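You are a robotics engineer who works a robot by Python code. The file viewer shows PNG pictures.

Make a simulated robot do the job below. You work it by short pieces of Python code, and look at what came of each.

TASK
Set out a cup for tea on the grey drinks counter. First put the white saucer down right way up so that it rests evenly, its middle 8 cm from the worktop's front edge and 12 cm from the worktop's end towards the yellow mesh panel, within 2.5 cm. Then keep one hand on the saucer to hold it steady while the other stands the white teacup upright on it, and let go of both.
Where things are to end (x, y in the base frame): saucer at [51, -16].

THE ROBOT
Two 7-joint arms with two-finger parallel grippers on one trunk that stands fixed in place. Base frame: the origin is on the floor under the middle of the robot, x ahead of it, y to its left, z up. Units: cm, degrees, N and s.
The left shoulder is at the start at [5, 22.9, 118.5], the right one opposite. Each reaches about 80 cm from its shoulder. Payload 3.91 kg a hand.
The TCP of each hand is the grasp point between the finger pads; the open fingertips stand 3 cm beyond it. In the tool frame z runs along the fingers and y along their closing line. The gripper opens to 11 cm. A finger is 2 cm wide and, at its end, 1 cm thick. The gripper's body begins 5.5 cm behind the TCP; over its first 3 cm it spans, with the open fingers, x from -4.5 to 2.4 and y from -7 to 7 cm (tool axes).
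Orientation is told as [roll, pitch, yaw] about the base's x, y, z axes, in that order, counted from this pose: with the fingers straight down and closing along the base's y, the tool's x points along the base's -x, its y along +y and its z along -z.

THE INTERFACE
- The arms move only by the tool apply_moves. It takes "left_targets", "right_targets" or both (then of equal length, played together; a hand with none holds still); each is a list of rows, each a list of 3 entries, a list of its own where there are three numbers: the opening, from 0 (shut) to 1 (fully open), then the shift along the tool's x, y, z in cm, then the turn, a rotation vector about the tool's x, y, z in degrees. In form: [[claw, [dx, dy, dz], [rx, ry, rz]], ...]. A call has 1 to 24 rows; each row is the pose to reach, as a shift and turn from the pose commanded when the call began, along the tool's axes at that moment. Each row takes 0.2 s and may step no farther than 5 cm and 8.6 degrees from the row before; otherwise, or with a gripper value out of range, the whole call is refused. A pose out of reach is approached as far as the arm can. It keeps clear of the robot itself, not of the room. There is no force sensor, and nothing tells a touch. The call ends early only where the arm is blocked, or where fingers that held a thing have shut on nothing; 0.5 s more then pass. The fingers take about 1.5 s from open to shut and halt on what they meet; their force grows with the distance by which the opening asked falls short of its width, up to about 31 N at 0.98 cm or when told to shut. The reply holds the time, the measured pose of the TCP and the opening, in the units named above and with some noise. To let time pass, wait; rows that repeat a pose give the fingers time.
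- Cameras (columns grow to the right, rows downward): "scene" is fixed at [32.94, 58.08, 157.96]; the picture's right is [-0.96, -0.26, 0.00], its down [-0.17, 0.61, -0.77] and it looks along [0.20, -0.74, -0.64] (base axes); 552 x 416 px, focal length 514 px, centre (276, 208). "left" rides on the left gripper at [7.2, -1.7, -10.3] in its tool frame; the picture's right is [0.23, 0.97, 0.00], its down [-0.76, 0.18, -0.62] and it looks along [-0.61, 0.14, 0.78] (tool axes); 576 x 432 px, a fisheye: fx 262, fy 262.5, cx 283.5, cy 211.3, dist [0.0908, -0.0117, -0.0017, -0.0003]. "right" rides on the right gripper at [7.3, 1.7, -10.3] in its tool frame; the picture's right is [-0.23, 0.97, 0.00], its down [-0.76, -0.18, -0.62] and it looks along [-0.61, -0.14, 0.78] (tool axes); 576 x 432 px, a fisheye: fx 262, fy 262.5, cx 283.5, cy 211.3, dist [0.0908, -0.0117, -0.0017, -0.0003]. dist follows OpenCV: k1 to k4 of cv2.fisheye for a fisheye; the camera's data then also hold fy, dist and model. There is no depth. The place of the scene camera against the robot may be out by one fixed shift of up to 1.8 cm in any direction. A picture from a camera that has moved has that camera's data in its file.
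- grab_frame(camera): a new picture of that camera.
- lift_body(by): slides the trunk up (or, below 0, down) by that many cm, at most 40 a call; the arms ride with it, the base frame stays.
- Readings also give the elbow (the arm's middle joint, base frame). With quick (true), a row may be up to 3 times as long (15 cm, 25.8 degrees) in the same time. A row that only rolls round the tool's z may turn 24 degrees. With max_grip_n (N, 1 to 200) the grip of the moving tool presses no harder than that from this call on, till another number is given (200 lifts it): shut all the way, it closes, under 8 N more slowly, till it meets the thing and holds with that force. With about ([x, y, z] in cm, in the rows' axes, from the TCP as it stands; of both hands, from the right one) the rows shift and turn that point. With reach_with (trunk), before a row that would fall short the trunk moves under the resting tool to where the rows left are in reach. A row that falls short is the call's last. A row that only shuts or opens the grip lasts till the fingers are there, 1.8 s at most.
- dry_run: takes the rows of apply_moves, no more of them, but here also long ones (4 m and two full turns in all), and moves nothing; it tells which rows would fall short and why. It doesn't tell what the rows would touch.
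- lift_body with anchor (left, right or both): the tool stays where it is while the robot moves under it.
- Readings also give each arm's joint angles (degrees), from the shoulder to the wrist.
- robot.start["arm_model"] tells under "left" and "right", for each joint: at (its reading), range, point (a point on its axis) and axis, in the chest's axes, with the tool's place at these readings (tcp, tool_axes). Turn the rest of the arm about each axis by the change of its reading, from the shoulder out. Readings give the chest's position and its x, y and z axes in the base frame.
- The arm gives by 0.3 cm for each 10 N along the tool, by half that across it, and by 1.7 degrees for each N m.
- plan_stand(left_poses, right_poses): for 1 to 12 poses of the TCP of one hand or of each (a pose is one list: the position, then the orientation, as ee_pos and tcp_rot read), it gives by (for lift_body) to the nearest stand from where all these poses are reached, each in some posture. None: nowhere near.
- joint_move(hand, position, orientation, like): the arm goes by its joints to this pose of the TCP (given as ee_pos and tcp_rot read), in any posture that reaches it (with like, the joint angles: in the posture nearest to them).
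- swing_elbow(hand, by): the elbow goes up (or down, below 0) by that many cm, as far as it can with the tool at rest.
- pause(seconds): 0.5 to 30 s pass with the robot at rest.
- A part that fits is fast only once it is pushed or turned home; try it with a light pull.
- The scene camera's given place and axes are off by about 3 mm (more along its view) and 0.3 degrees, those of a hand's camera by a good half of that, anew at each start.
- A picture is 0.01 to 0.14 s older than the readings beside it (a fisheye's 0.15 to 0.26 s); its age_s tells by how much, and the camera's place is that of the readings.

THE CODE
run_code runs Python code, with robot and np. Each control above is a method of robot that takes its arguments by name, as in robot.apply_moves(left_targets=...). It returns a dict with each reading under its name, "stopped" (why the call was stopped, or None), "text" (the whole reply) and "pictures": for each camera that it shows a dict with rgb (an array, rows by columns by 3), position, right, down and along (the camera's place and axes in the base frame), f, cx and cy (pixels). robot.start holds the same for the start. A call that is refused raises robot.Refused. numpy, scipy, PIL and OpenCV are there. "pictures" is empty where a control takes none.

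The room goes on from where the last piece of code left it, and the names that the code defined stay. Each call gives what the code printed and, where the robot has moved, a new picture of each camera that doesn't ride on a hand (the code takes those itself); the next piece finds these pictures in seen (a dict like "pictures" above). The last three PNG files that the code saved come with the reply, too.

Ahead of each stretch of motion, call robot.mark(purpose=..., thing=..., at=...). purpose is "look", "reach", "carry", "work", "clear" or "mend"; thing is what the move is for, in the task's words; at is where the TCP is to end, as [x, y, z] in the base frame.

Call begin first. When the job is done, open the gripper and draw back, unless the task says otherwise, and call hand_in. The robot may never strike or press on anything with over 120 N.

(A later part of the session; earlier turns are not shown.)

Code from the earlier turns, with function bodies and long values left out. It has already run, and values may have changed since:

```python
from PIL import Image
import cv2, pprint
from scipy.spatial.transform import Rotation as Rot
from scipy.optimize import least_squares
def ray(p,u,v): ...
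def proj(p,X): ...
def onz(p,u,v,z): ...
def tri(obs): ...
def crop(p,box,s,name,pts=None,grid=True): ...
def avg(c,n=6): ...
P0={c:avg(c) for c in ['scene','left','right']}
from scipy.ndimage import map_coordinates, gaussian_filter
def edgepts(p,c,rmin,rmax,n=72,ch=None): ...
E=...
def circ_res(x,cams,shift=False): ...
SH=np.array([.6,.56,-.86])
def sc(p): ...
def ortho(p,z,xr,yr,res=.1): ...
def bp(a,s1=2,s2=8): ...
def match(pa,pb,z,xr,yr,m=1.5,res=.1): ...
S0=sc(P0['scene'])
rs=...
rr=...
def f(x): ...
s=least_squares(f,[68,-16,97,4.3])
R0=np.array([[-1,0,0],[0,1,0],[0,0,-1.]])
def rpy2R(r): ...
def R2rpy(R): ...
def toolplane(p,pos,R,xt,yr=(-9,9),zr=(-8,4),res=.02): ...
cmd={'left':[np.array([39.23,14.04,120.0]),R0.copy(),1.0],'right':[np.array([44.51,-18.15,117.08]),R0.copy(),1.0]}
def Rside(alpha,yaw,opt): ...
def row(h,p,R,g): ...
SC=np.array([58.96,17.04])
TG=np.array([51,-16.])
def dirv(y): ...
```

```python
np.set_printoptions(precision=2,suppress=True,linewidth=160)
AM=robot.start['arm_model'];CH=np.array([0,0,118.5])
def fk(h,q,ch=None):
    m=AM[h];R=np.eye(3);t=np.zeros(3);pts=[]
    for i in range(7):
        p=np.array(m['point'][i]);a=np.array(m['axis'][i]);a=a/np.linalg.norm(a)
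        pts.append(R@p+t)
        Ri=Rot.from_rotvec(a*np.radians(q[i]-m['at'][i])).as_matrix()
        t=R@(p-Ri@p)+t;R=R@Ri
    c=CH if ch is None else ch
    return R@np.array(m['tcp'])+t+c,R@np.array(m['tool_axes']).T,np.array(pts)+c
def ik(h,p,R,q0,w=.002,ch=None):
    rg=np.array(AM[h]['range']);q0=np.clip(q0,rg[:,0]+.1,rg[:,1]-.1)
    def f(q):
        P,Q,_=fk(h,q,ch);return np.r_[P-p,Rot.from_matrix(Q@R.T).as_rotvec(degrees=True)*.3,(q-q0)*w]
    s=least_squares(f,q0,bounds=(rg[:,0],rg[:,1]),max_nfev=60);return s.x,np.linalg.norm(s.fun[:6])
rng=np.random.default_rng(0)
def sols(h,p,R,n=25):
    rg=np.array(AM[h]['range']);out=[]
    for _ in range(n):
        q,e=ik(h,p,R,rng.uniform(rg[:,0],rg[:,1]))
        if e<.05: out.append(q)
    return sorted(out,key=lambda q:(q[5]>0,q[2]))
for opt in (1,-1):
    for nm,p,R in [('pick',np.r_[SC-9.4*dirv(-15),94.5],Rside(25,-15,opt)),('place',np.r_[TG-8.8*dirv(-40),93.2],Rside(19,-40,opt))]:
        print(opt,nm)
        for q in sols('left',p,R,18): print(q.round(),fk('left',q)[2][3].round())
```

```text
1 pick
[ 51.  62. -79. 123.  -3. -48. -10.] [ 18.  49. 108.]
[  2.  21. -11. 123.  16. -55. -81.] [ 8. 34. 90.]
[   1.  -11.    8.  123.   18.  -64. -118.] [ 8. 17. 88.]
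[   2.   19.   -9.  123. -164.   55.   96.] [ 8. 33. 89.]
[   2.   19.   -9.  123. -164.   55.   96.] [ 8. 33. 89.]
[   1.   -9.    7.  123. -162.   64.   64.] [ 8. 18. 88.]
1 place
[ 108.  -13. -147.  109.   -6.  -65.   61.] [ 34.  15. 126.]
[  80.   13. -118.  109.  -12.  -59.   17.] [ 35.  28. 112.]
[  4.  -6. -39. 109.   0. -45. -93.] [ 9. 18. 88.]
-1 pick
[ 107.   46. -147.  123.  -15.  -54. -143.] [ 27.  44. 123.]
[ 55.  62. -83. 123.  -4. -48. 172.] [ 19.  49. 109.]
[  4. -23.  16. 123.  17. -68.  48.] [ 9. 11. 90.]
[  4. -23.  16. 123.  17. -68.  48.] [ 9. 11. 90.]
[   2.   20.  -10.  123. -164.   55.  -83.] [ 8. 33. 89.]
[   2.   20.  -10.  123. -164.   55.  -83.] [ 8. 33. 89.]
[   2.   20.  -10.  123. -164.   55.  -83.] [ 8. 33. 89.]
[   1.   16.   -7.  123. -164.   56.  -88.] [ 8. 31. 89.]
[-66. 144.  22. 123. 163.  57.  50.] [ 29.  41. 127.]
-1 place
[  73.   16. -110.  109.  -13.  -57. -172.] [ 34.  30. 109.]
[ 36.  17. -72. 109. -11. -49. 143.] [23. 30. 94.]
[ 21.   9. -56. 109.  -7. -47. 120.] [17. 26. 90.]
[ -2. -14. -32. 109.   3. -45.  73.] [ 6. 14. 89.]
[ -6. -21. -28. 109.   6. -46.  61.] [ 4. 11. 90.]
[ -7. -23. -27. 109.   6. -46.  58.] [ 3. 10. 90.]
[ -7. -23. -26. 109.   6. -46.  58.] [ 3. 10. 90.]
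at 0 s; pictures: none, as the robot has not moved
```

```python
qL=np.array(AM['left']['at'])
Y0=-12
Rpre=Rside(25,Y0,1);ppre=np.r_[SC-16.5*dirv(Y0),100.5]
print(ppre,R2rpy(Rpre))
for like in ([60,60,-85,125,-5,-50,-10],[45,55,-65,125,0,-50,-25],[75,60,-100,125,-5,-50,5],[30,45,-45,125,5,-50,-40]):
    q,e=ik('left',ppre,Rpre,np.array(like,float));print(q,e)
    for t in np.linspace(0,1,9):
        P,Q,pts=fk('left',qL+(q-qL)*t);print('  ',P,Q[:,2],'wrist',pts[5],'elbow',pts[3],round(np.linalg.norm(np.cross(P-cmd['left'][0],(ppre-cmd['left'][0])/np.linalg.norm(ppre-cmd['left'][0]))),1))
```

```text
[ 42.82  20.47 100.5 ] [  65.    0. -102.]
[ 59.52  71.82 -84.59 142.82   0.54 -60.08  -7.03] 0.0003207471023611509
   [ 39.23  14.02 119.99] [ 0. -0. -1.] wrist [ 39.22  14.02 138.99] elbow [ 24.69  40.08 135.3 ] 0.0
   [ 37.96   8.4  116.25] [-0.11 -0.38 -0.92] wrist [ 40.    15.54 133.74] elbow [ 25.88  41.97 131.35] 6.7
   [ 36.94   3.87 115.29] [-0.16 -0.69 -0.7 ] wrist [ 39.9   17.02 128.68] elbow [ 26.23  43.76 127.4 ] 11.4
   [ 37.33   1.32 115.88] [-0.09 -0.9  -0.42] wrist [ 38.99  18.44 123.95] elbow [ 25.76  45.43 123.64] 13.5
   [ 39.4    1.19 116.35] [ 0.11 -0.98 -0.17] wrist [ 37.36  19.79 119.65] elbow [ 24.55  46.98 120.25] 13.4
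   [ 42.38   3.5  115.24] [ 0.38 -0.92 -0.03] wrist [ 35.12  21.04 115.9 ] elbow [ 22.72  48.39 117.36] 11.9
   [ 44.88   7.89 111.86] [ 0.66 -0.75 -0.05] wrist [ 32.39  22.18 112.76] elbow [ 20.42  49.66 115.11] 9.5
   [ 45.37  13.78 106.54] [ 0.85 -0.5  -0.2 ] wrist [ 29.3   23.19 110.3 ] elbow [ 17.8   50.77 113.58] 5.9
   [ 42.82  20.47 100.5 ] [ 0.89 -0.19 -0.42] wrist [ 25.98  24.05 108.54] elbow [ 15.06  51.73 112.8 ] 0.0
[ 39.93  69.97 -63.51 142.82   2.47 -60.26 -14.9 ] 0.00034416887280538764
   [ 39.23  14.02 119.99] [ 0. -0. -1.] wrist [ 39.22  14.02 138.99] elbow [ 24.69  40.08 135.3 ] 0.0
   [ 37.55   7.6  116.28] [-0.13 -0.4  -0.91] wrist [ 40.03  15.2  133.52] elbow [ 26.44  41.86 130.57] 7.5
   [ 36.18   2.68 115.86] [-0.2  -0.73 -0.66] wrist [ 39.91  16.52 128.34] elbow [ 27.03  43.56 125.79] 12.5
   [ 36.58   0.19 117.15] [-0.13 -0.93 -0.34] wrist [ 38.97  17.91 123.58] elbow [ 26.49  45.16 121.26] 14.2
   [ 38.97   0.44 118.08] [ 0.09 -0.99 -0.06] wrist [ 37.32  19.33 119.3 ] elbow [ 24.97  46.66 117.23] 13.5
   [ 42.38   3.23 116.96] [ 0.38 -0.92  0.07] wrist [ 35.07  20.72 115.61] elbow [ 22.66  48.05 113.94] 11.7
   [ 45.15   7.98 113.15] [ 0.67 -0.74  0.03] wrist [ 32.34  22.   112.55] elbow [ 19.81  49.31 111.54] 9.4
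   [ 45.63  13.96 107.17] [ 0.86 -0.48 -0.16] wrist [ 29.26  23.12 110.19] elbow [ 16.69  50.43 110.1 ] 5.9
   [ 42.82  20.47 100.5 ] [ 0.89 -0.19 -0.42] wrist [ 25.98  24.05 108.54] elbow [ 13.58  51.41 109.64] 0.0
[  76.     71.51 -102.22  142.82   -0.97  -60.1    -0.89] 0.0003606182588663752
   [ 39.23  14.02 119.99] [ 0. -0. -1.] wrist [ 39.22  14.02 138.99] elbow [ 24.69  40.08 135.3 ] 0.0
   [ 38.26   8.98 116.24] [-0.09 -0.35 -0.93] wrist [ 39.96  15.7  133.93] elbow [ 25.45  41.97 132.03] 6.1
   [ 37.49   4.78 114.87] [-0.13 -0.66 -0.74] wrist [ 39.86  17.27 128.98] elbow [ 25.61  43.75 128.77] 10.6
   [ 37.9    2.24 114.93] [-0.06 -0.87 -0.49] wrist [ 38.97  18.73 124.29] elbow [ 25.18  45.41 125.64] 12.9
   [ 39.75   1.88 115.03] [ 0.12 -0.96 -0.26] wrist [ 37.37  20.07 119.99] elbow [ 24.2   46.95 122.74] 13.1
   [ 42.43   3.87 113.9 ] [ 0.38 -0.92 -0.12] wrist [ 35.16  21.27 116.18] elbow [ 22.73  48.35 120.18] 11.9
   [ 44.72   8.   110.84] [ 0.65 -0.75 -0.11] wrist [ 32.43  22.34 112.96] elbow [ 20.85  49.62 118.03] 9.6
   [ 45.2   13.77 106.03] [ 0.83 -0.5  -0.23] wrist [ 29.33  23.27 110.4 ] elbow [ 18.65  50.73 116.38] 5.9
   [ 42.82  20.47 100.5 ] [ 0.89 -0.19 -0.42] wrist [ 25.98  24.05 108.54] elbow [ 16.24  51.68 115.26] 0.0
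[ 17.9   62.78 -38.91 142.82   5.61 -61.08 -28.17] 0.0004939387236433936
   [ 39.23  14.02 119.99] [ 0. -0. -1.] wrist [ 39.22  14.02 138.99] elbow [ 24.69  40.08 135.3 ] 0.0
   [ 36.9    6.39 116.36] [-0.16 -0.42 -0.89] wrist [ 39.95  14.46 133.29] elbow [ 27.22  41.46 129.76] 8.8
   [ 34.93   0.89 116.76] [-0.25 -0.76 -0.6 ] wrist [ 39.76  15.37 128.07] elbow [ 28.2   42.82 123.99] 14.1
   [ 35.27  -1.53 119.12] [-0.19 -0.96 -0.22] wrist [ 38.8   16.65 123.35] elbow [ 27.67  44.14 118.44] 15.4
   [ 38.15  -0.73 120.75] [ 0.05 -1.    0.09] wrist [ 37.18  18.18 119.14] elbow [ 25.8   45.42 113.48] 13.8
   [ 42.27   2.76 119.65] [ 0.38 -0.9   0.22] wrist [ 34.98  19.81 115.49] elbow [ 22.86  46.65 109.43] 11.4
   [ 45.53   8.06 115.18] [ 0.7  -0.7   0.14] wrist [ 32.3   21.41 112.47] elbow [ 19.19  47.81 106.53] 9.2
   [ 46.05  14.21 108.19] [ 0.88 -0.46 -0.1 ] wrist [ 29.25  22.86 110.14] elbow [ 15.17  48.89 104.86] 5.9
   [ 42.82  20.47 100.5 ] [ 0.89 -0.19 -0.42] wrist [ 25.98  24.05 108.54] elbow [ 11.18  49.89 104.42] 0.0
at 0 s; pictures: none, as the robot has not moved
```

```python
Y0=-10
Rpre=Rside(25,Y0,1);ppre=np.r_[SC-14.5*dirv(Y0),101.3]
q,e=ik('left',ppre,Rpre,np.array([55,62,-80,135,0,-55,-10.]));print(q,e,ppre)
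robot.mark(purpose='reach',thing='white saucer',at=[49.7,18.7,94.5])
r=robot.joint_move(hand='left',position=ppre.tolist(),orientation=R2rpy(Rpre).tolist(),like=q.tolist())
print(r['text'])
cmd['left']=[ppre.copy(),Rpre.copy(),1.0]
def big(p,name,s=2):
    im=Image.fromarray(p['rgb']); im.resize((im.width*s,im.height*s),Image.LANCZOS).save(name)
P1={c:avg(c) for c in ['scene','left','right']}
big(P1['left'],'a.png');big(P1['right'],'b.png')
```

```text
[ 57.17  66.66 -78.28 140.27   4.41 -64.46 -10.21] 0.00027173620853418093 [ 44.68  19.56 101.3 ]
clock: 4.1
left_ee_pos: [44.57, 19.58, 101.36]
left_tcp_rot: [65.0, -0.1, -99.9]
left_grip_width: 10.97
left_joint angles: [56.6, 66.8, -77.7, 140.4, 4.5, -64.5, -10.4]
left_elbow: [16.93, 50.52, 110.66]
right_ee_pos: [44.51, -18.17, 117.05]
right_tcp_rot: [0.1, 0.0, -0.1]
right_grip_width: 11.0
right_joint angles: [105.9, 40.5, -78.9, 96.7, -74.7, 109.4, -119.9]
right_elbow: [28.82, -41.5, 125.53]
trunk travel left (down, up): [-40.5, 9.8]
chest position: [-0.02, 0.04, 118.44]
chest axes: [[1.0, 0.0, 0.0], [0.0, 1.0, 0.0], [0.0, 0.0, 1.0]]
at 4 s; pictures: scene, a.png, b.png
```

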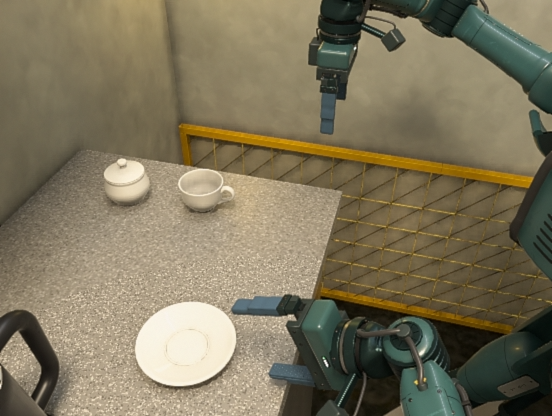

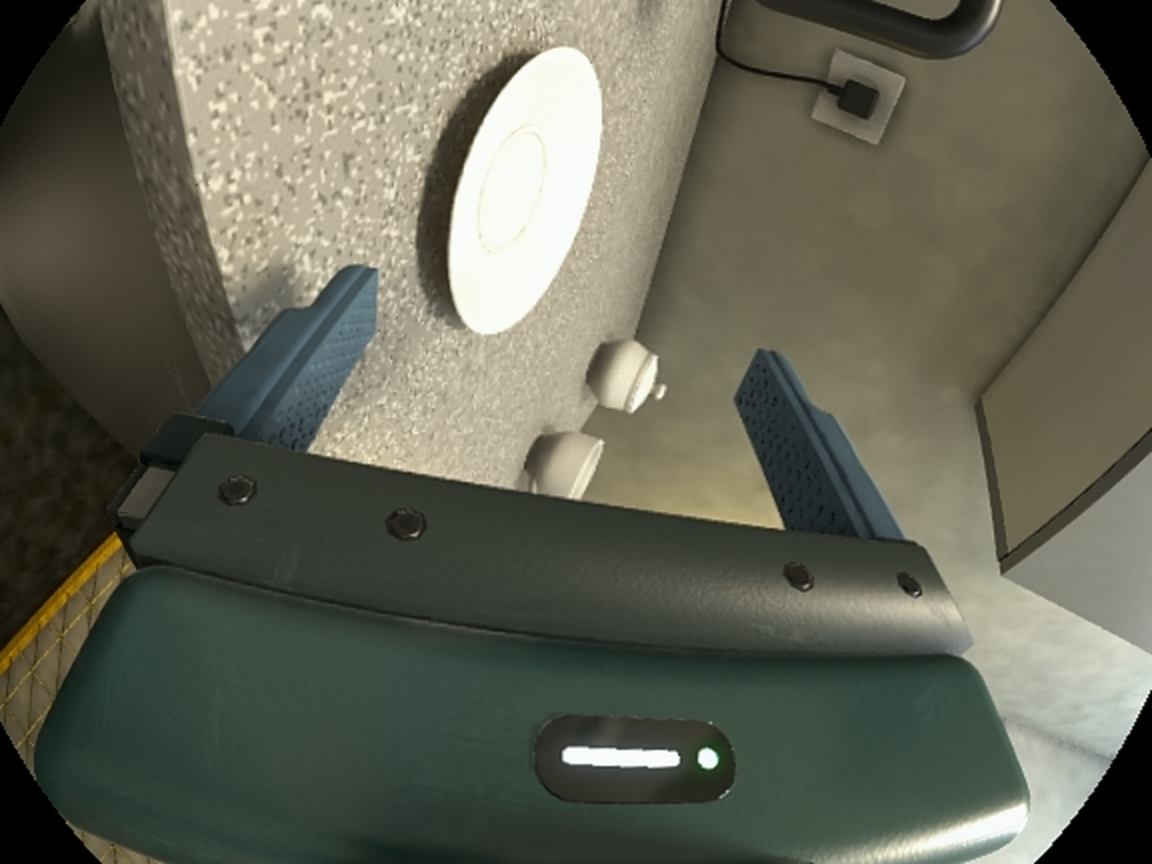

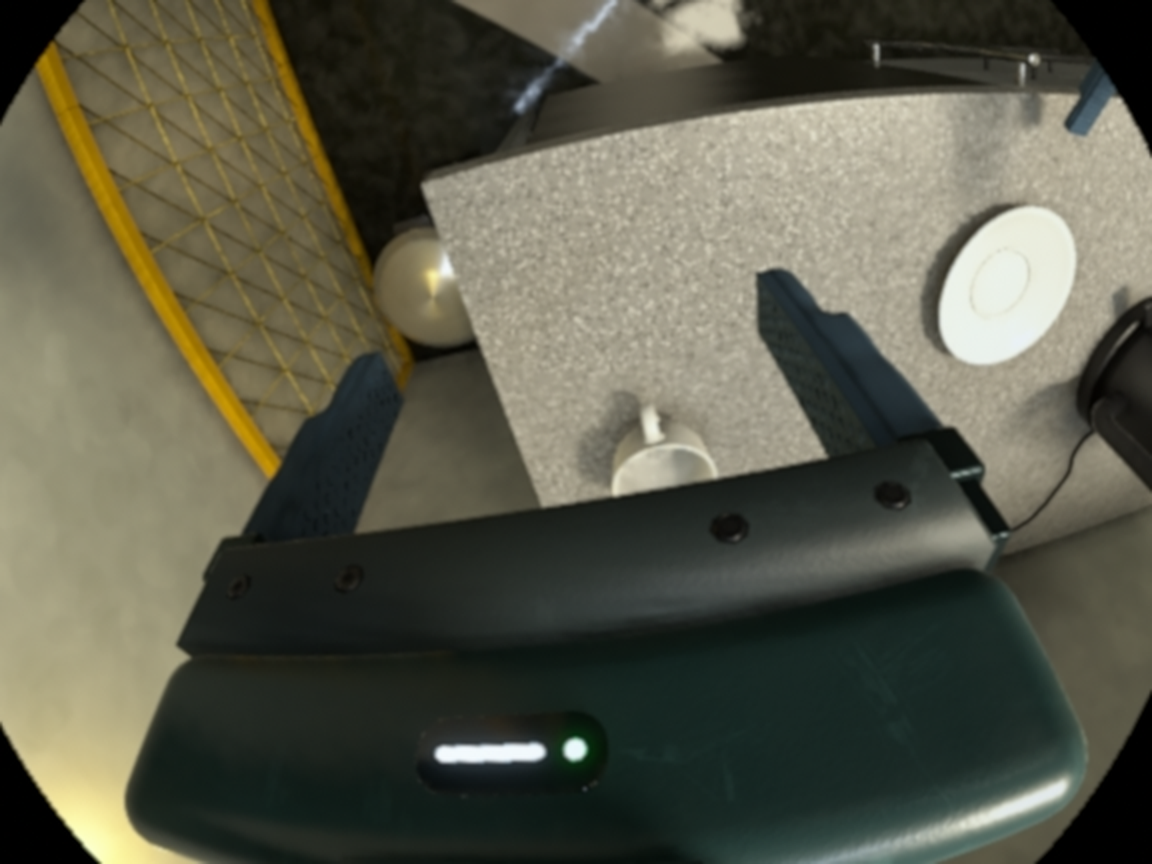

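```python
E1=edgepts(P1['left'],(262,95),24,85,n=90,ch=2)
def fitcirc(views,x0,fix=None):
    def f(x):
        res=[]
        a=np.linspace(0,2*np.pi,1441)
        C=np.c_[x[0]+x[3]*np.cos(a),x[1]+x[3]*np.sin(a),np.full(a.size,x[2])]
        for p,e in views:
            uv=proj(p,C);t=np.gradient(uv,axis=0);t/=np.linalg.norm(t,axis=1)[:,None]
            i=np.argmin(((e[:,None]-uv[None])**2).sum(2),1);d=e-uv[i]
            res+=list(d[:,0]*t[i,1]-d[:,1]*t[i,0])
        return res
    s=least_squares(f,x0,loss='soft_l1',f_scale=.5);return s.x,np.std(s.fun)
x0=[58.96,17.04,92.9,7.5]
print(fitcirc([(P1['left'],E1),(P0['left'],E['left'])],x0))
print(fitcirc([(P1['left'],E1),(P0['left'],E['left']),(P0['right'],E['right'])],x0))
print(fitcirc([(P1['left'],E1),(P0['right'],E['right'])],x0))
for xr,yr in [((45,49),(22,27)),((45,49),(27,32)),((50,55),(26,31))]:
    cc,ua,ub=match(P1['left'],P0['left'],91,xr,yr)
    print(round(cc,2),tri([(P1['left'],*ua),(P0['left'],*ub)]))
crop(P1['left'],(195,10,325,180),6,'a.png',E1)
crop(P1['left'],(250,160,345,255),10,'b.png')
crop(P1['scene'],(220,270,460,416),4,'c.png')
print(P1['left']['position'])
```

```text
(array([59.2 , 17.09, 92.69,  7.59]), np.float64(0.2733300448333723))
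(array([59.05, 17.14, 92.77,  7.55]), np.float64(0.3885316032201302))
(array([58.97, 17.17, 92.79,  7.53]), np.float64(0.30264161641477405))
0.28 (array([47.08, 24.56, 90.74]), [np.float64(0.03), np.float64(0.03)])
0.15 (array([46.04, 28.39, 93.32]), [np.float64(0.12), np.float64(0.12)])
0.22 (array([51.54, 27.73, 92.83]), [np.float64(0.03), np.float64(0.03)])
[ 36.08  28.38 104.15]
at 4 s; pictures: a.png, b.png, c.png
```

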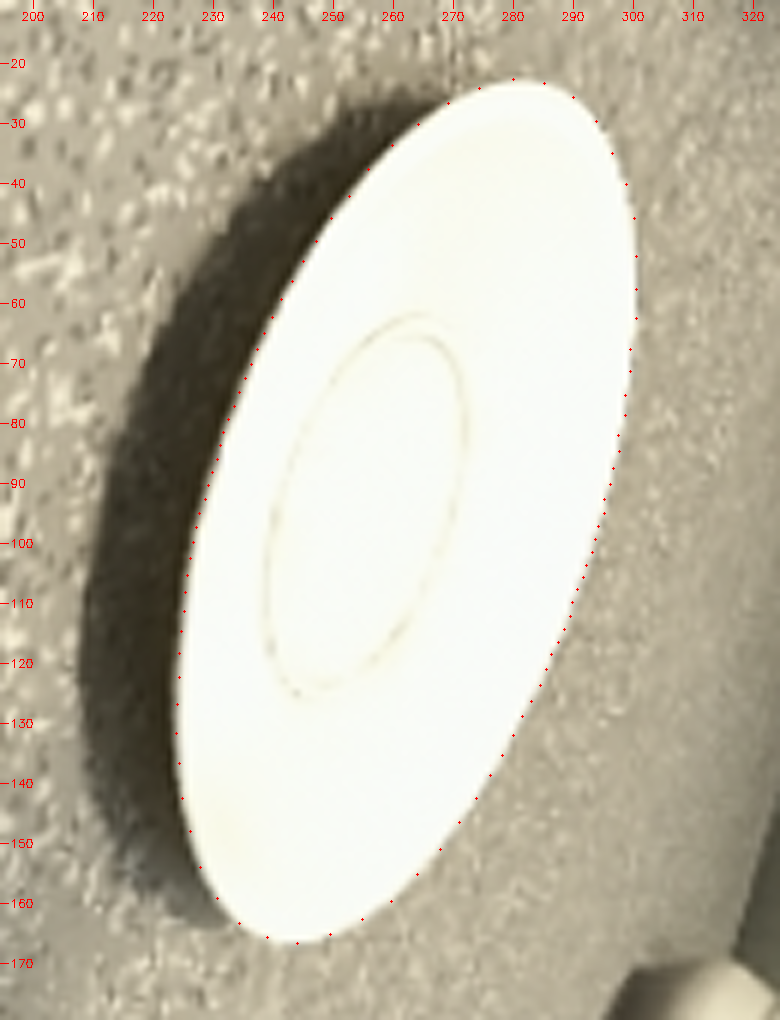

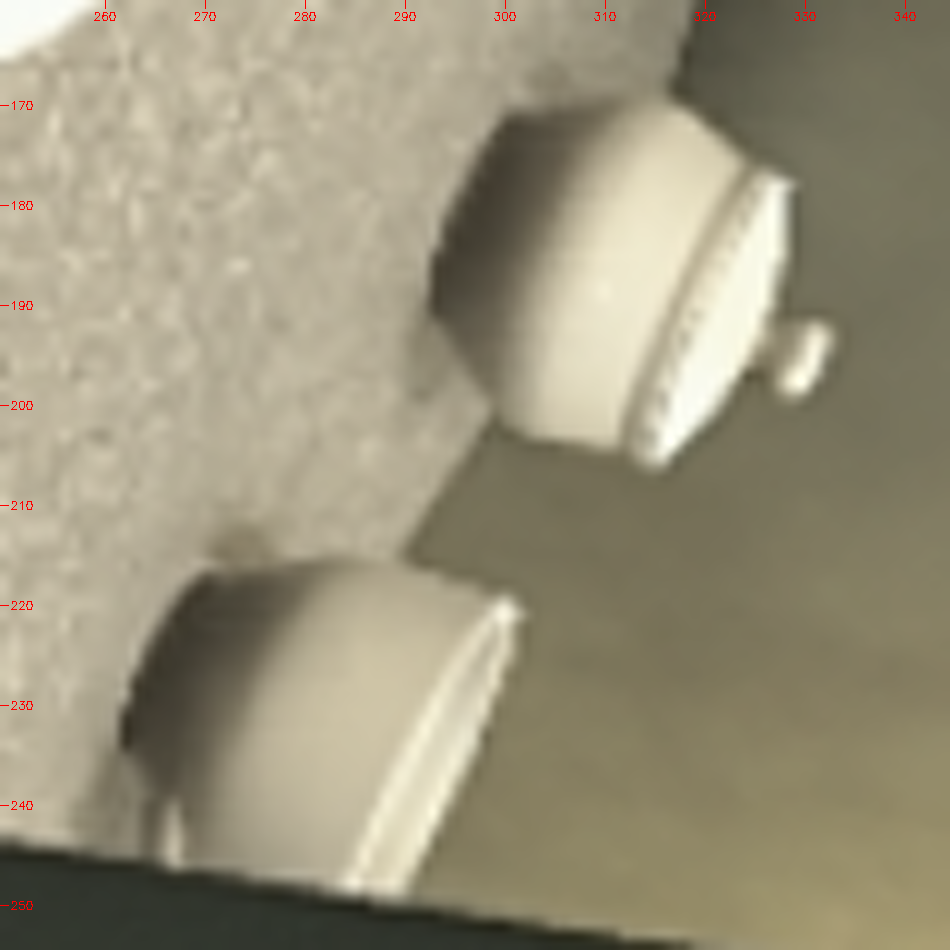

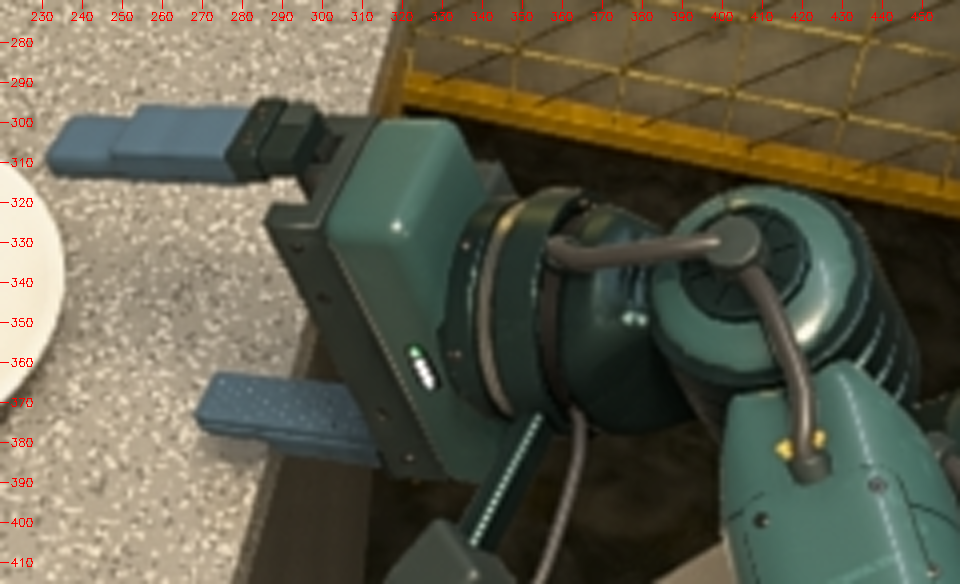

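```python
from scipy.spatial.transform import Slerp
def seg(a,b,n,ease=True,g=None):
    out=[];sl=Slerp([0,1],Rot.from_matrix([a[1],b[1]]))
    for i in range(1,n+1):
        t=i/n;s=t*t*(3-2*t) if ease else t
        out.append([a[0]+(b[0]-a[0])*s,sl(s).as_matrix(),a[2]+(b[2]-a[2])*s if g is None else g])
    return out
def go(left=None,right=None,dry=False,**kw):
    a={}
    if left is not None:a['left_targets']=[row('left',*w) for w in left]
    if right is not None:a['right_targets']=[row('right',*w) for w in right]
    if dry:
        r=robot.dry_run(**a);print(r['text']);return r
    r=robot.apply_moves(**a,**kw)
    if left is not None:cmd['left']=list(left[-1])
    if right is not None:cmd['right']=list(right[-1])
    print('stopped',r['stopped']);print(r['text'])
    for h in cmd: print('cmd',h,cmd[h][0],R2rpy(cmd[h][1]))
    return r
SC=np.array([59.05,17.12])
Rg=Rside(24,Y0,1);G=2.6/11
b=[np.r_[SC-10.8*dirv(Y0),94.75],Rg,G]
path=seg(cmd['left'],b,9)
for i,w in enumerate(path): w[2]=max(G,1-(i+1)*.16)
go(left=path,dry=True)
r=go(left=path)
P2={c:avg(c) for c in ['scene','left','right']}
big(P2['left'],'a.png');crop(P2['right'],(440,20,576,200),6,'b.png')
```

```text
every row is in reach
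stopped None
clock: 6.3
left_ee_pos: [48.31, 19.07, 94.71]
left_tcp_rot: [65.9, -0.1, -99.8]
left_grip_width: 2.64
left_joint angles: [49.7, 59.6, -79.9, 126.9, -7.3, -57.4, -6.2]
left_elbow: [18.58, 48.49, 107.42]
right_ee_pos: [44.51, -18.17, 117.06]
right_tcp_rot: [0.1, 0.0, -0.1]
right_grip_width: 11.0
right_joint angles: [105.9, 40.5, -78.9, 96.7, -74.7, 109.4, -119.9]
right_elbow: [28.82, -41.5, 125.53]
left joints allow a turn about the tool's z of: [210.0, -270.0]
trunk travel left (down, up): [-40.5, 9.8]
chest position: [-0.02, 0.04, 118.44]
chest axes: [[1.0, 0.0, 0.0], [0.0, 1.0, 0.0], [0.0, 0.0, 1.0]]
cmd left [48.41 19.   94.75] [  66.    0. -100.]
cmd right [ 44.51 -18.15 117.08] [0. 0. 0.]
at 6 s; pictures: scene, a.png, b.png
```

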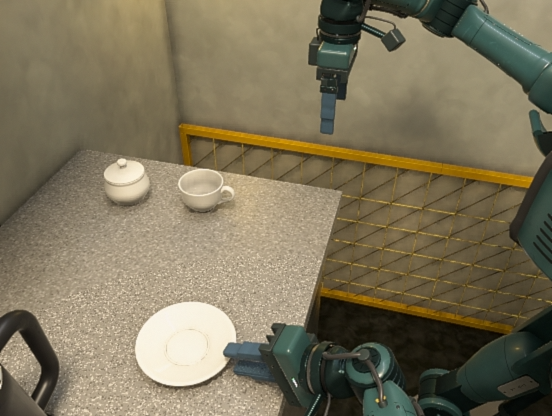

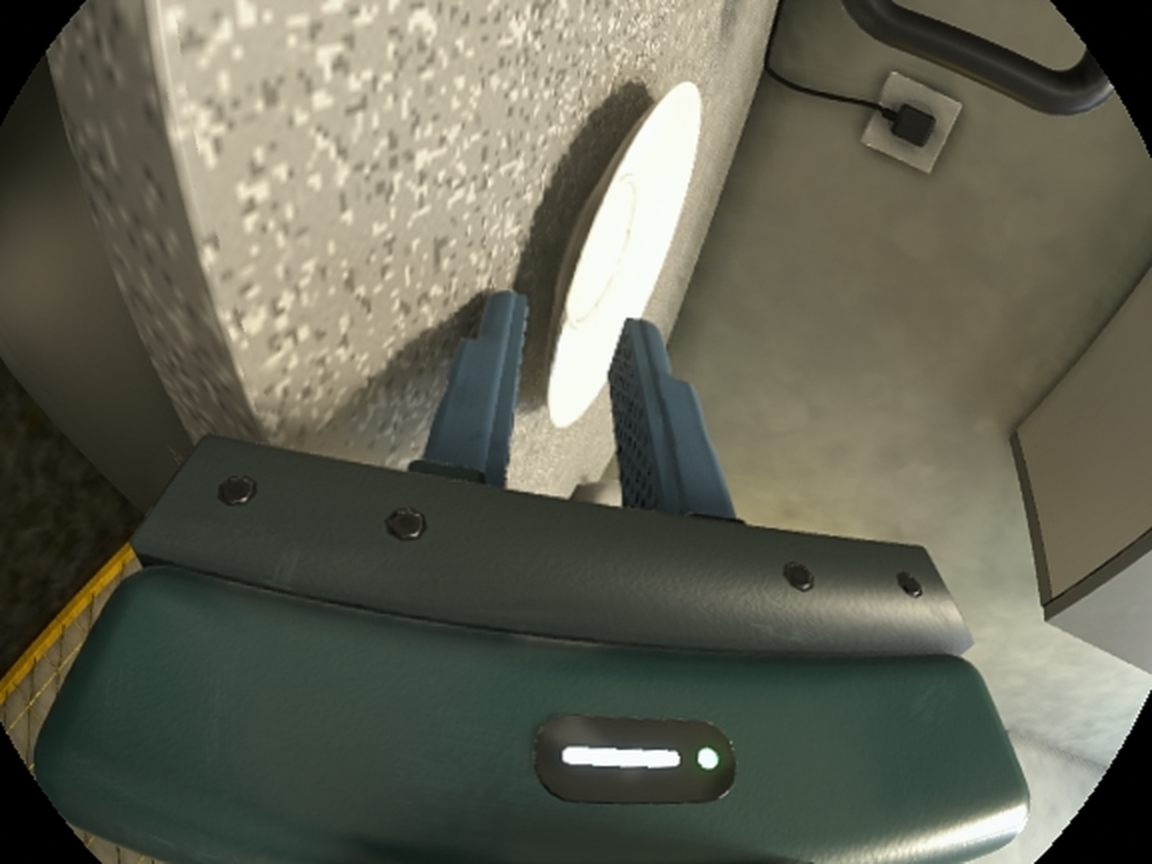

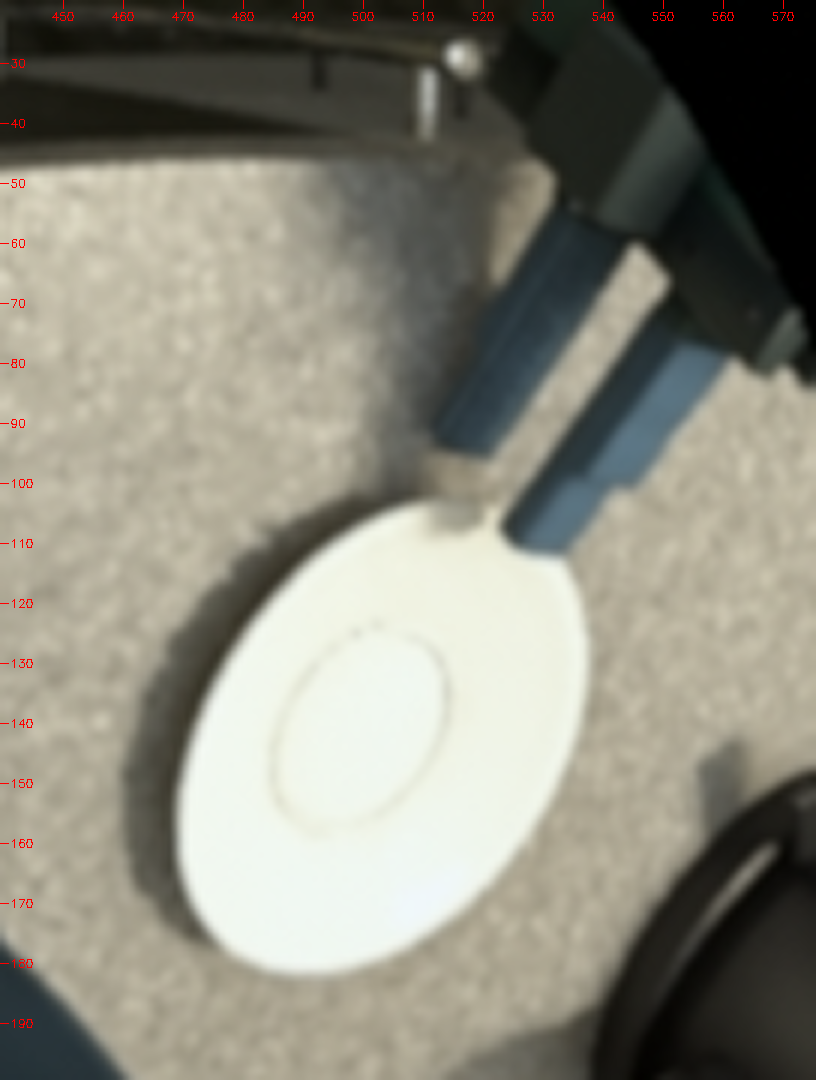

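```python
for xr,yr in [((44.2,47),(22.5,25.5)),((44.2,47),(25.5,28.5)),((47,50),(23,27)),((47,51),(27,31))]:
    cc,ua,ub=match(P1['left'],P2['left'],91,xr,yr,m=.8,res=.04)
    print(round(cc,2),tri([(P1['left'],*ua),(P2['left'],*ub)]))
def edge2(p,c,rmax,n=120,thr=215,mask=None):
    g=p['rgb'][...,2].astype(float);out=[]
    for a in np.linspace(0,2*np.pi,n,endpoint=False):
        pass
def contour(p,seed,thr=200,ch=2,s=4):
    g=cv2.resize(p['rgb'][...,ch],None,fx=s,fy=s,interpolation=cv2.INTER_LINEAR)
    m=cv2.morphologyEx((g>thr).astype(np.uint8),cv2.MORPH_OPEN,cv2.getStructuringElement(cv2.MORPH_ELLIPSE,(13,13)))
    m=cv2.morphologyEx(m,cv2.MORPH_CLOSE,cv2.getStructuringElement(cv2.MORPH_ELLIPSE,(9,9)))
    cs,_=cv2.findContours(m,cv2.RETR_EXTERNAL,cv2.CHAIN_APPROX_NONE)
    c=[c for c in cs if cv2.pointPolygonTest(c,(seed[0]*s,seed[1]*s),False)>0][0][:,0]
    return (c[::12]+.5)/s-.5
E2=contour(P2['left'],(320,120));E2=E2[~((E2[:,0]>303)&(E2[:,1]>157)&(E2[:,1]<190))]
print(fitcirc([(P1['left'],E1),(P2['left'],E2)],x0))
print(fitcirc([(P1['left'],E1),(P2['left'],E2),(P0['left'],E['left']),(P0['right'],E['right'])],x0))
def sideview(p,c,w=10,zr=(89.5,96),res=.02,gam=.7):
    d=np.r_[c,0]-np.r_[p['position'][:2],0];d/=np.linalg.norm(d);u=np.array([d[1],-d[0],0])
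    us=np.arange(-w,w,res);zs=np.arange(zr[1],zr[0],-res);Z,U=np.meshgrid(zs,us,indexing='ij')
    W=np.r_[c,0]+U.ravel()[:,None]*u+Z.ravel()[:,None]*np.array([0,0,1.])
    uv=proj(p,W).astype(np.float32)
    im=cv2.remap(p['rgb'],uv[:,0].reshape(U.shape),uv[:,1].reshape(U.shape),cv2.INTER_CUBIC);im=(255*(im/255.)**gam).astype(np.uint8)
    for y in range(-w,w):
        for z in range(int(zr[0])+1,int(zr[1])+1):
            cv2.circle(im,(int((y+w)/res),int((zr[1]-z)/res)),1,(255,0,0),-1)
        cv2.putText(im,str(y),(int((y+w)/res),12),0,.4,(255,0,0),1)
    for z in range(int(zr[0])+1,int(zr[1])+1):cv2.putText(im,str(z),(2,int((zr[1]-z)/res)+4),0,.4,(255,0,0),1)
    return im
Image.fromarray(sideview(P2['left'],SC,w=12,zr=(85,97))).save('a.png')
Image.fromarray(toolplane(P2['left'],r['left_ee_pos'],rpy2R(r['left_tcp_rot']),1.0,yr=(-5,5),zr=(-3,8),res=.012)).save('b.png')
Image.fromarray(sideview(P1['left'],np.array([69.15,-15.57]),w=8,zr=(89,100))).save('c.png')
# near rim's lower edge height from the low view
for u,v in E2[(E2[:,0]<310)&(E2[:,1]<180)][::3]:
    o,d=ray(P2['left'],u,v);oc=o[:2]-SC;A=d[:2]@d[:2];B=2*oc@d[:2];C=oc@oc-7.55**2;D=B*B-4*A*C
    if D>0: print(u,v,o+d*(-B-np.sqrt(D))/(2*A))
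```

```text
0.97 (array([45.29, 24.1 , 91.22]), [np.float64(0.1), np.float64(0.1)])
0.97 (array([44.53, 27.15, 92.17]), [np.float64(0.02), np.float64(0.02)])
0.84 (array([47.81, 25.12, 91.47]), [np.float64(0.1), np.float64(0.1)])
0.95 (array([50.97, 29.04, 89.74]), [np.float64(0.22), np.float64(0.22)])
(array([57.99, 17.75, 93.29,  7.14]), np.float64(0.614094621948185))
(array([58.88, 17.11, 93.03,  7.51]), np.float64(1.242964063701735))
309.625 83.125 [54.06 22.78 93.04]
305.125 92.125 [53.61 22.35 93.03]
301.375 101.125 [53.22 21.92 93.05]
297.375 110.125 [52.88 21.48 93.05]
293.875 119.125 [52.59 21.02 93.05]
290.625 128.125 [52.32 20.55 93.06]
287.375 137.125 [52.1  20.06 93.05]
284.875 146.125 [51.9  19.55 93.08]
283.375 155.125 [51.75 19.03 93.15]
281.125 164.125 [51.62 18.45 93.16]
278.625 173.125 [51.53 17.79 93.14]
at 6 s; pictures: a.png, b.png, c.png
```

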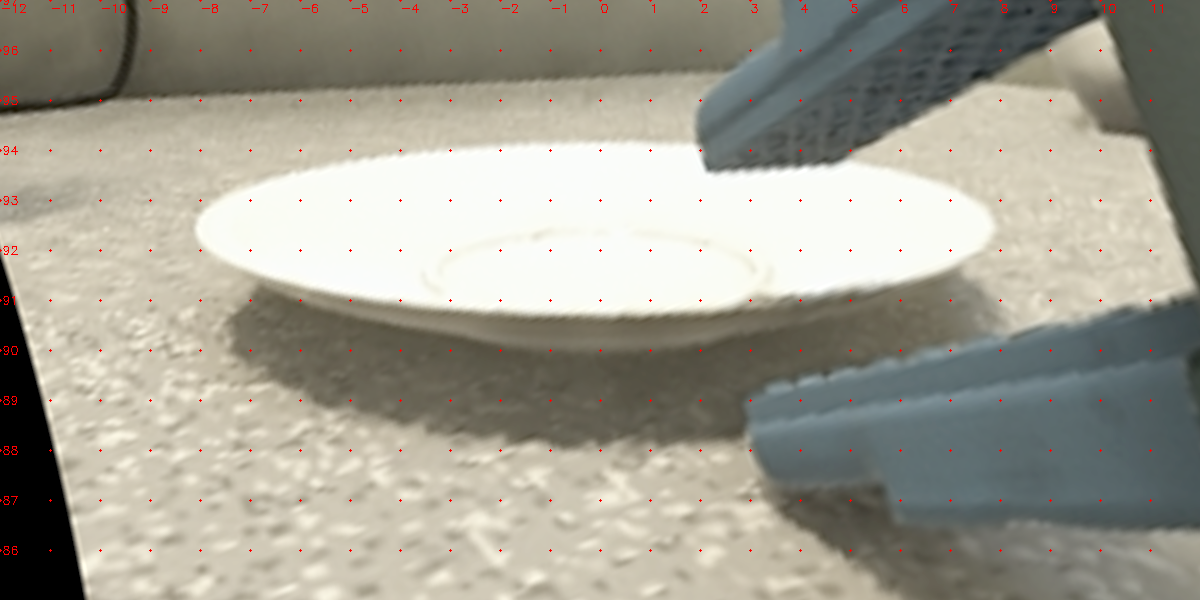

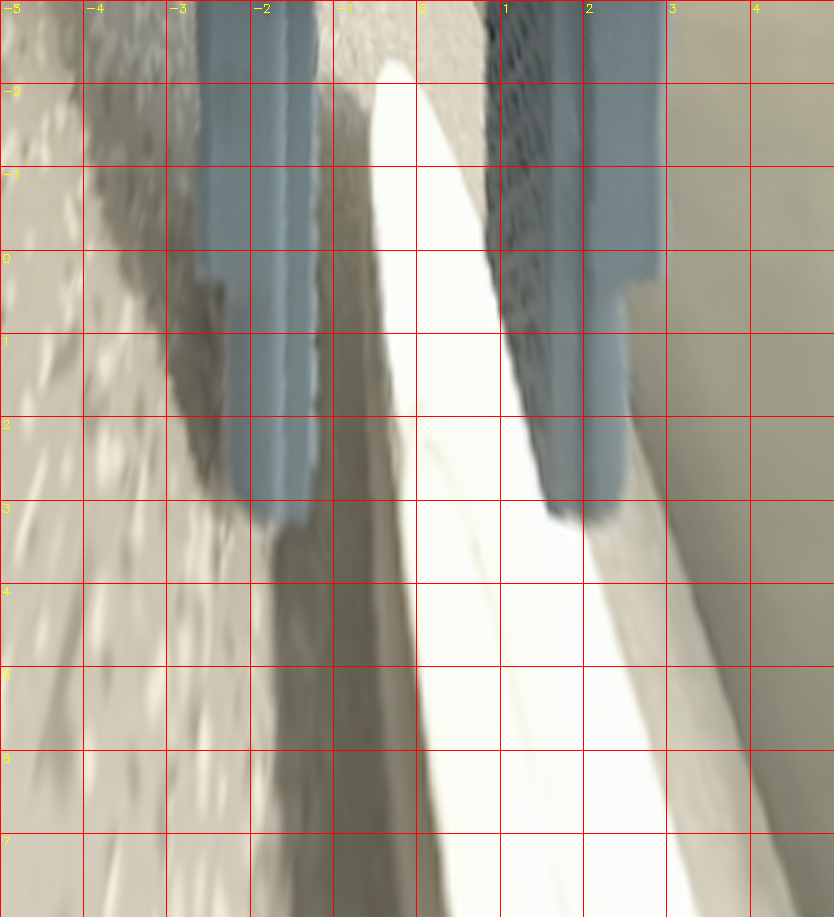

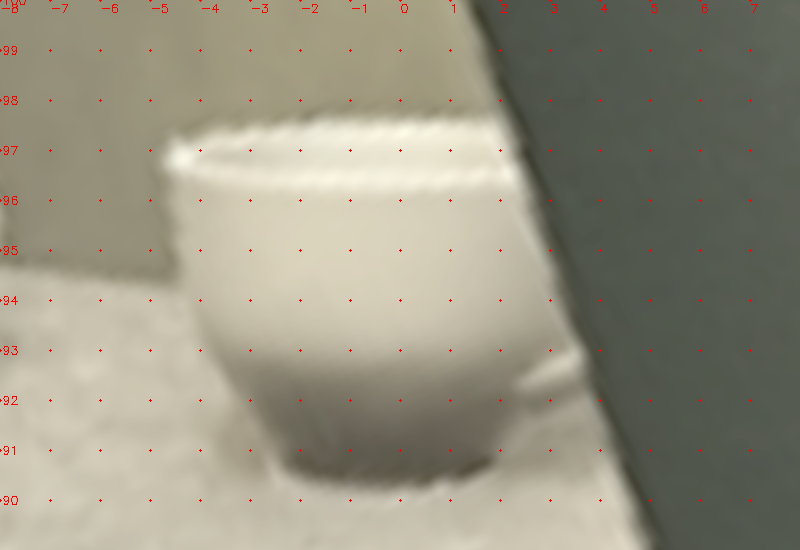

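```python
def match2(pa,pb,z,xr,yr,m=1.2,res=.05,s1=.25,s2=.9):
    f=lambda p:bp(ortho(p,z,(xr[0]-m,xr[1]+m),(yr[0]-m,yr[1]+m),res),s1/res,s2/res)
    a,b=f(pa),f(pb);k=int(round(m/res));r=cv2.matchTemplate(a,b[k:-k,k:-k],cv2.TM_CCOEFF_NORMED)
    i,j=np.unravel_index(r.argmax(),r.shape);d=np.array([(i-k)*res,(j-k)*res,0]);c=np.array([np.mean(xr),np.mean(yr),z])
    return r.max(),proj(pa,c+d)[0],proj(pb,c)[0],d
V={'L0':('left',P0['left']),'L1':('left',P1['left']),'L2':('left',P2['left']),'R0':('right',P0['right']),'S0':('scene',S0)}
M=[]
for x in np.arange(45,66,3.5):
  for y in np.arange(-25,36,3.5):
    xr,yr=(x,x+3.5),(y,y+3.5)
    if np.hypot(x+1.75-SC[0],y+1.75-SC[1])<12: continue
    for a,b in [('L0','R0'),('S0','R0'),('S0','L0'),('L1','L0'),('L2','L0'),('L1','S0'),('L2','S0'),('L2','L1')]:
        ok=True
        for k in (a,b):
            uv=proj(V[k][1],np.array([[xx,yy,91] for xx in xr for yy in yr]));H,W=V[k][1]['rgb'].shape[:2]
            if uv.min()<2 or uv[:,0].max()>W-2 or uv[:,1].max()>H-2: ok=False
        if not ok: continue
        if min(ortho(V[k][1],91,(x-.7,x+4.2),(y-.7,y+4.2),.3)[...,0].min() for k in (a,b))<85: continue
        cc,ua,ub,d=match2(V[a][1],V[b][1],91,xr,yr)
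        if cc>.8 and np.abs(d).max()<1.1: M.append((a,b,ua,ub,d,(x,y)))
from collections import Counter
print(Counter((m[0],m[1]) for m in M))
for m in M:
    if m[0]=='L2':print(m[0],m[1],m[5],m[4])
def adj(p,v):
    q=dict(p);A=np.c_[p['right'],p['down'],p['along']]
    q['position']=np.array(p['position'])+A@v[:3];B=A@Rot.from_rotvec(v[3:6],degrees=True).as_matrix()
    q['right'],q['down'],q['along']=B.T;return q
def views(x):
    o={'left':x[0:6],'right':x[6:12],'scene':x[12:18]};out={}
    for i,(k,(c,p)) in enumerate(V.items()): out[k]=adj(p,o[c]+x[19+6*i:25+6*i])
    return out
def fb(x):
    W=views(x);res=[]
    for a,b,ua,ub,d,_ in M: res+=list((onz(W[a],*ua,x[18])-onz(W[b],*ub,x[18]))[:2]/.06)
    res+=list(x[:12]/.17)+list(x[12:15]/.6)+list(x[15:18]/.3)+list(x[19:]/np.tile([.03,.03,.03,.06,.06,.06],len(V)))
    return res
xi=np.zeros(19+6*len(V));xi[18]=91
s=least_squares(fb,xi,loss='soft_l1');XB=s.x
print(XB[:18].reshape(3,6),XB[18],np.std(s.fun),np.sqrt(np.linalg.inv(s.jac.T@s.jac)[18,18]));print(XB[19:].reshape(-1,6))
W=views(XB)
print(fitcirc([(W['L1'],E1),(W['L2'],E2),(W['L0'],E['left']),(W['R0'],E['right']),(W['S0'],E['scene'])],x0))
print(P2['left']['position'],cmd['left'][0]+cmd['left'][1]@R0.T@(P0['left']['position']-np.array([39.23,14.04,120.0])))
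```

```text
Counter({('L0', 'R0'): 40, ('S0', 'R0'): 32, ('S0', 'L0'): 24, ('L1', 'S0'): 9, ('L1', 'L0'): 5, ('L2', 'L1'): 2, ('L2', 'L0'): 1})
L2 L0 (np.float64(45.0), np.float64(20.5)) [0.15 0.3  0.  ]
L2 L1 (np.float64(45.0), np.float64(20.5)) [0.3  0.05 0.  ]
L2 L1 (np.float64(62.5), np.float64(-4.0)) [ 0.4  -0.15  0.  ]
[[-0.04  0.06  0.07 -0.04  0.22  0.18]
 [ 0.04 -0.   -0.06 -0.25  0.16 -0.02]
 [ 0.05  0.08 -0.02  0.05 -0.08  0.01]] 91.04129679250573 0.472899282249627 0.14027123099838065
[[ 0.    0.    0.    0.03  0.01 -0.04]
 [ 0.03 -0.03 -0.   -0.02  0.07  0.13]
 [-0.04  0.03  0.   -0.02 -0.04 -0.01]
 [ 0.   -0.   -0.   -0.02  0.01 -0.  ]
 [ 0.    0.   -0.    0.   -0.    0.  ]]
(array([58.91, 17.2 , 93.11,  7.5 ]), np.float64(0.4858349769165745))
[39.78 27.89 97.41] [39.65 27.79 97.46]
at 6 s; pictures: none, as the robot has not moved
```

```python
SC=np.array([58.97,17.15])
b=[np.r_[SC-8.15*dirv(Y0),94.43],Rg,G]
path=seg(cmd['left'],b,5)
for w,z in zip(path,[94.67,94.53,94.45,94.43,94.43]): w[0][2]=z
r=go(left=path)
P3={c:avg(c) for c in ['scene','left','right']}
crop(P3['left'],(190,10,400,260),4,'a.png');crop(P3['right'],(440,20,576,200),6,'b.png')
Image.fromarray(sideview(P3['left'],SC,w=12,zr=(85,97))).save('c.png')
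```

```text
stopped None
clock: 7.5
left_ee_pos: [50.91, 18.58, 94.44]
left_tcp_rot: [66.0, -0.2, -99.9]
left_grip_width: 2.64
left_joint angles: [51.3, 56.5, -79.2, 121.6, -5.1, -55.2, -7.8]
left_elbow: [19.79, 47.58, 106.86]
right_ee_pos: [44.52, -18.17, 117.05]
right_tcp_rot: [0.0, 0.0, -0.1]
right_grip_width: 11.0
right_joint angles: [105.9, 40.5, -78.9, 96.7, -74.7, 109.4, -119.9]
right_elbow: [28.82, -41.5, 125.53]
left joints allow a turn about the tool's z of: [210.0, -260.0]
trunk travel left (down, up): [-40.5, 9.8]
chest position: [-0.02, 0.04, 118.44]
chest axes: [[1.0, 0.0, 0.0], [0.0, 1.0, 0.0], [0.0, 0.0, 1.0]]
cmd left [50.94 18.57 94.43] [  66.    0. -100.]
cmd right [ 44.51 -18.15 117.08] [0. 0. 0.]
at 8 s; pictures: scene, a.png, b.png, c.png
```

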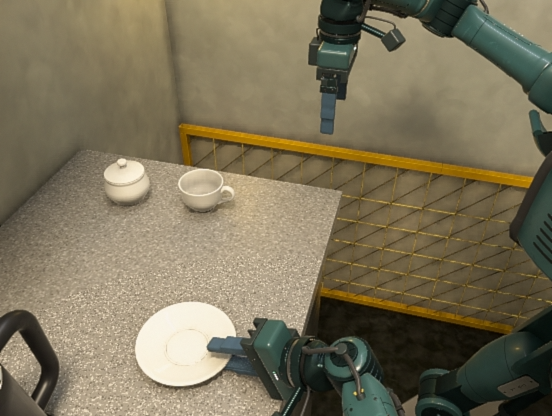

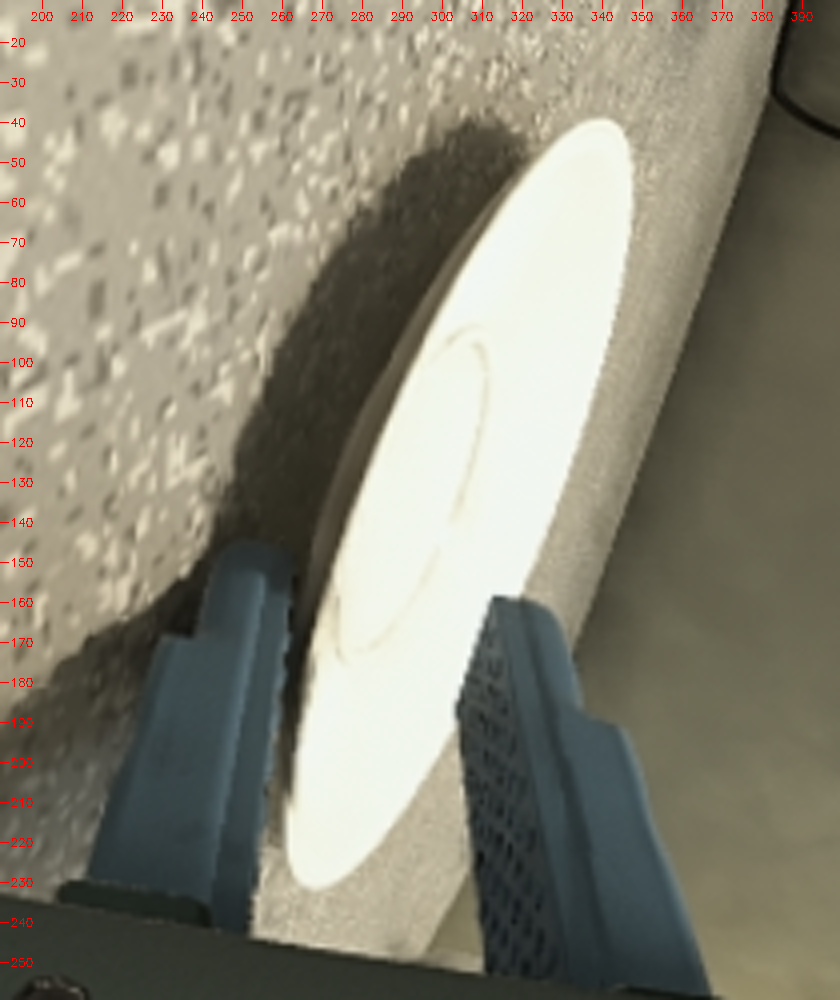

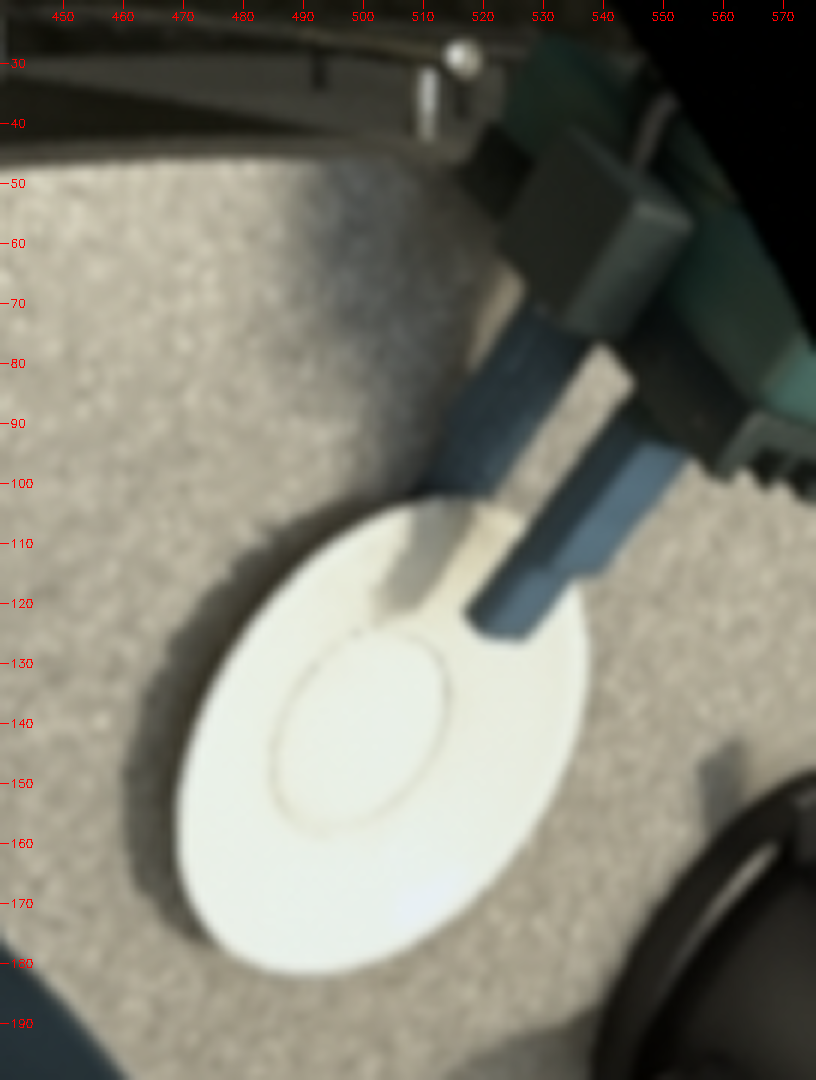

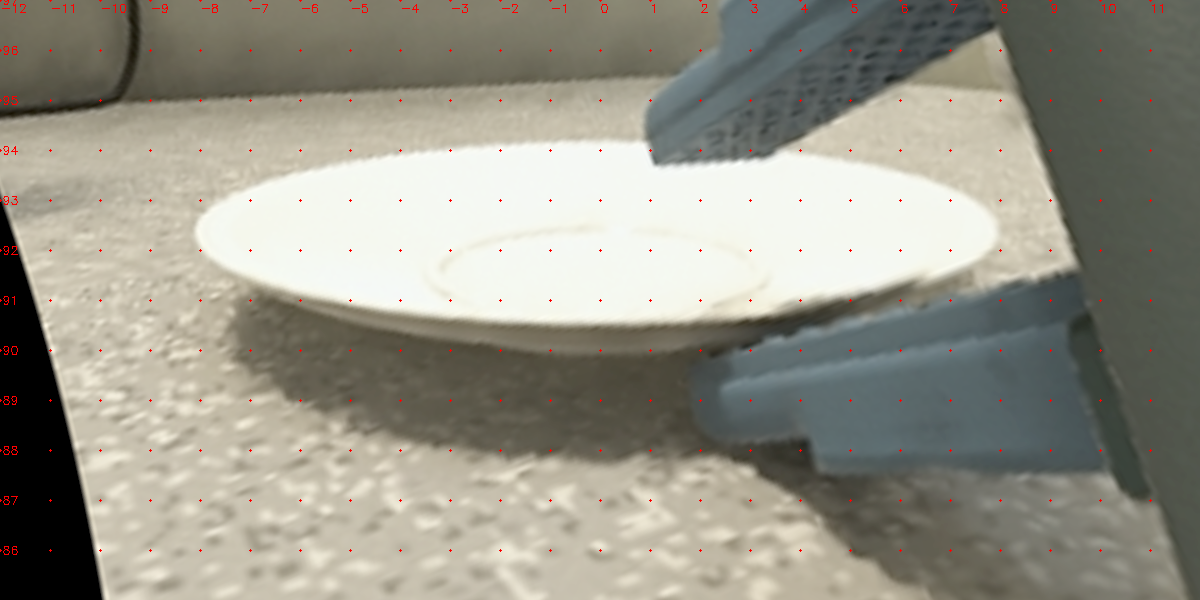

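```python
c=cmd['left']
r=go(left=[[c[0],c[1],0.0]])
P4={c:avg(c) for c in ['scene','left','right']}
crop(P4['left'],(190,10,400,260),4,'a.png');crop(P4['right'],(440,20,576,200),6,'b.png')
Image.fromarray(sideview(P4['left'],SC,w=12,zr=(85,97))).save('c.png')
```

```text
stopped None
clock: 8.9
left_ee_pos: [51.02, 18.54, 94.52]
left_tcp_rot: [65.6, -0.1, -99.9]
left_grip_width: 0.21
left_joint angles: [51.5, 56.5, -79.2, 121.9, -4.5, -55.5, -8.0]
left_elbow: [19.86, 47.71, 107.32]
right_ee_pos: [44.53, -18.16, 117.05]
right_tcp_rot: [0.1, 0.0, -0.1]
right_grip_width: 11.0
right_joint angles: [105.9, 40.5, -78.9, 96.7, -74.7, 109.4, -119.9]
right_elbow: [28.82, -41.5, 125.53]
left joints allow a turn about the tool's z of: [210.0, -260.0]
trunk travel left (down, up): [-40.5, 9.8]
chest position: [-0.01, 0.04, 118.44]
chest axes: [[1.0, 0.0, -0.0001], [0.0, 1.0, 0.0], [0.0001, 0.0, 1.0]]
cmd left [50.94 18.57 94.43] [  66.    0. -100.]
cmd right [ 44.51 -18.15 117.08] [0. 0. 0.]
at 9 s; pictures: scene, a.png, b.png, c.png
```

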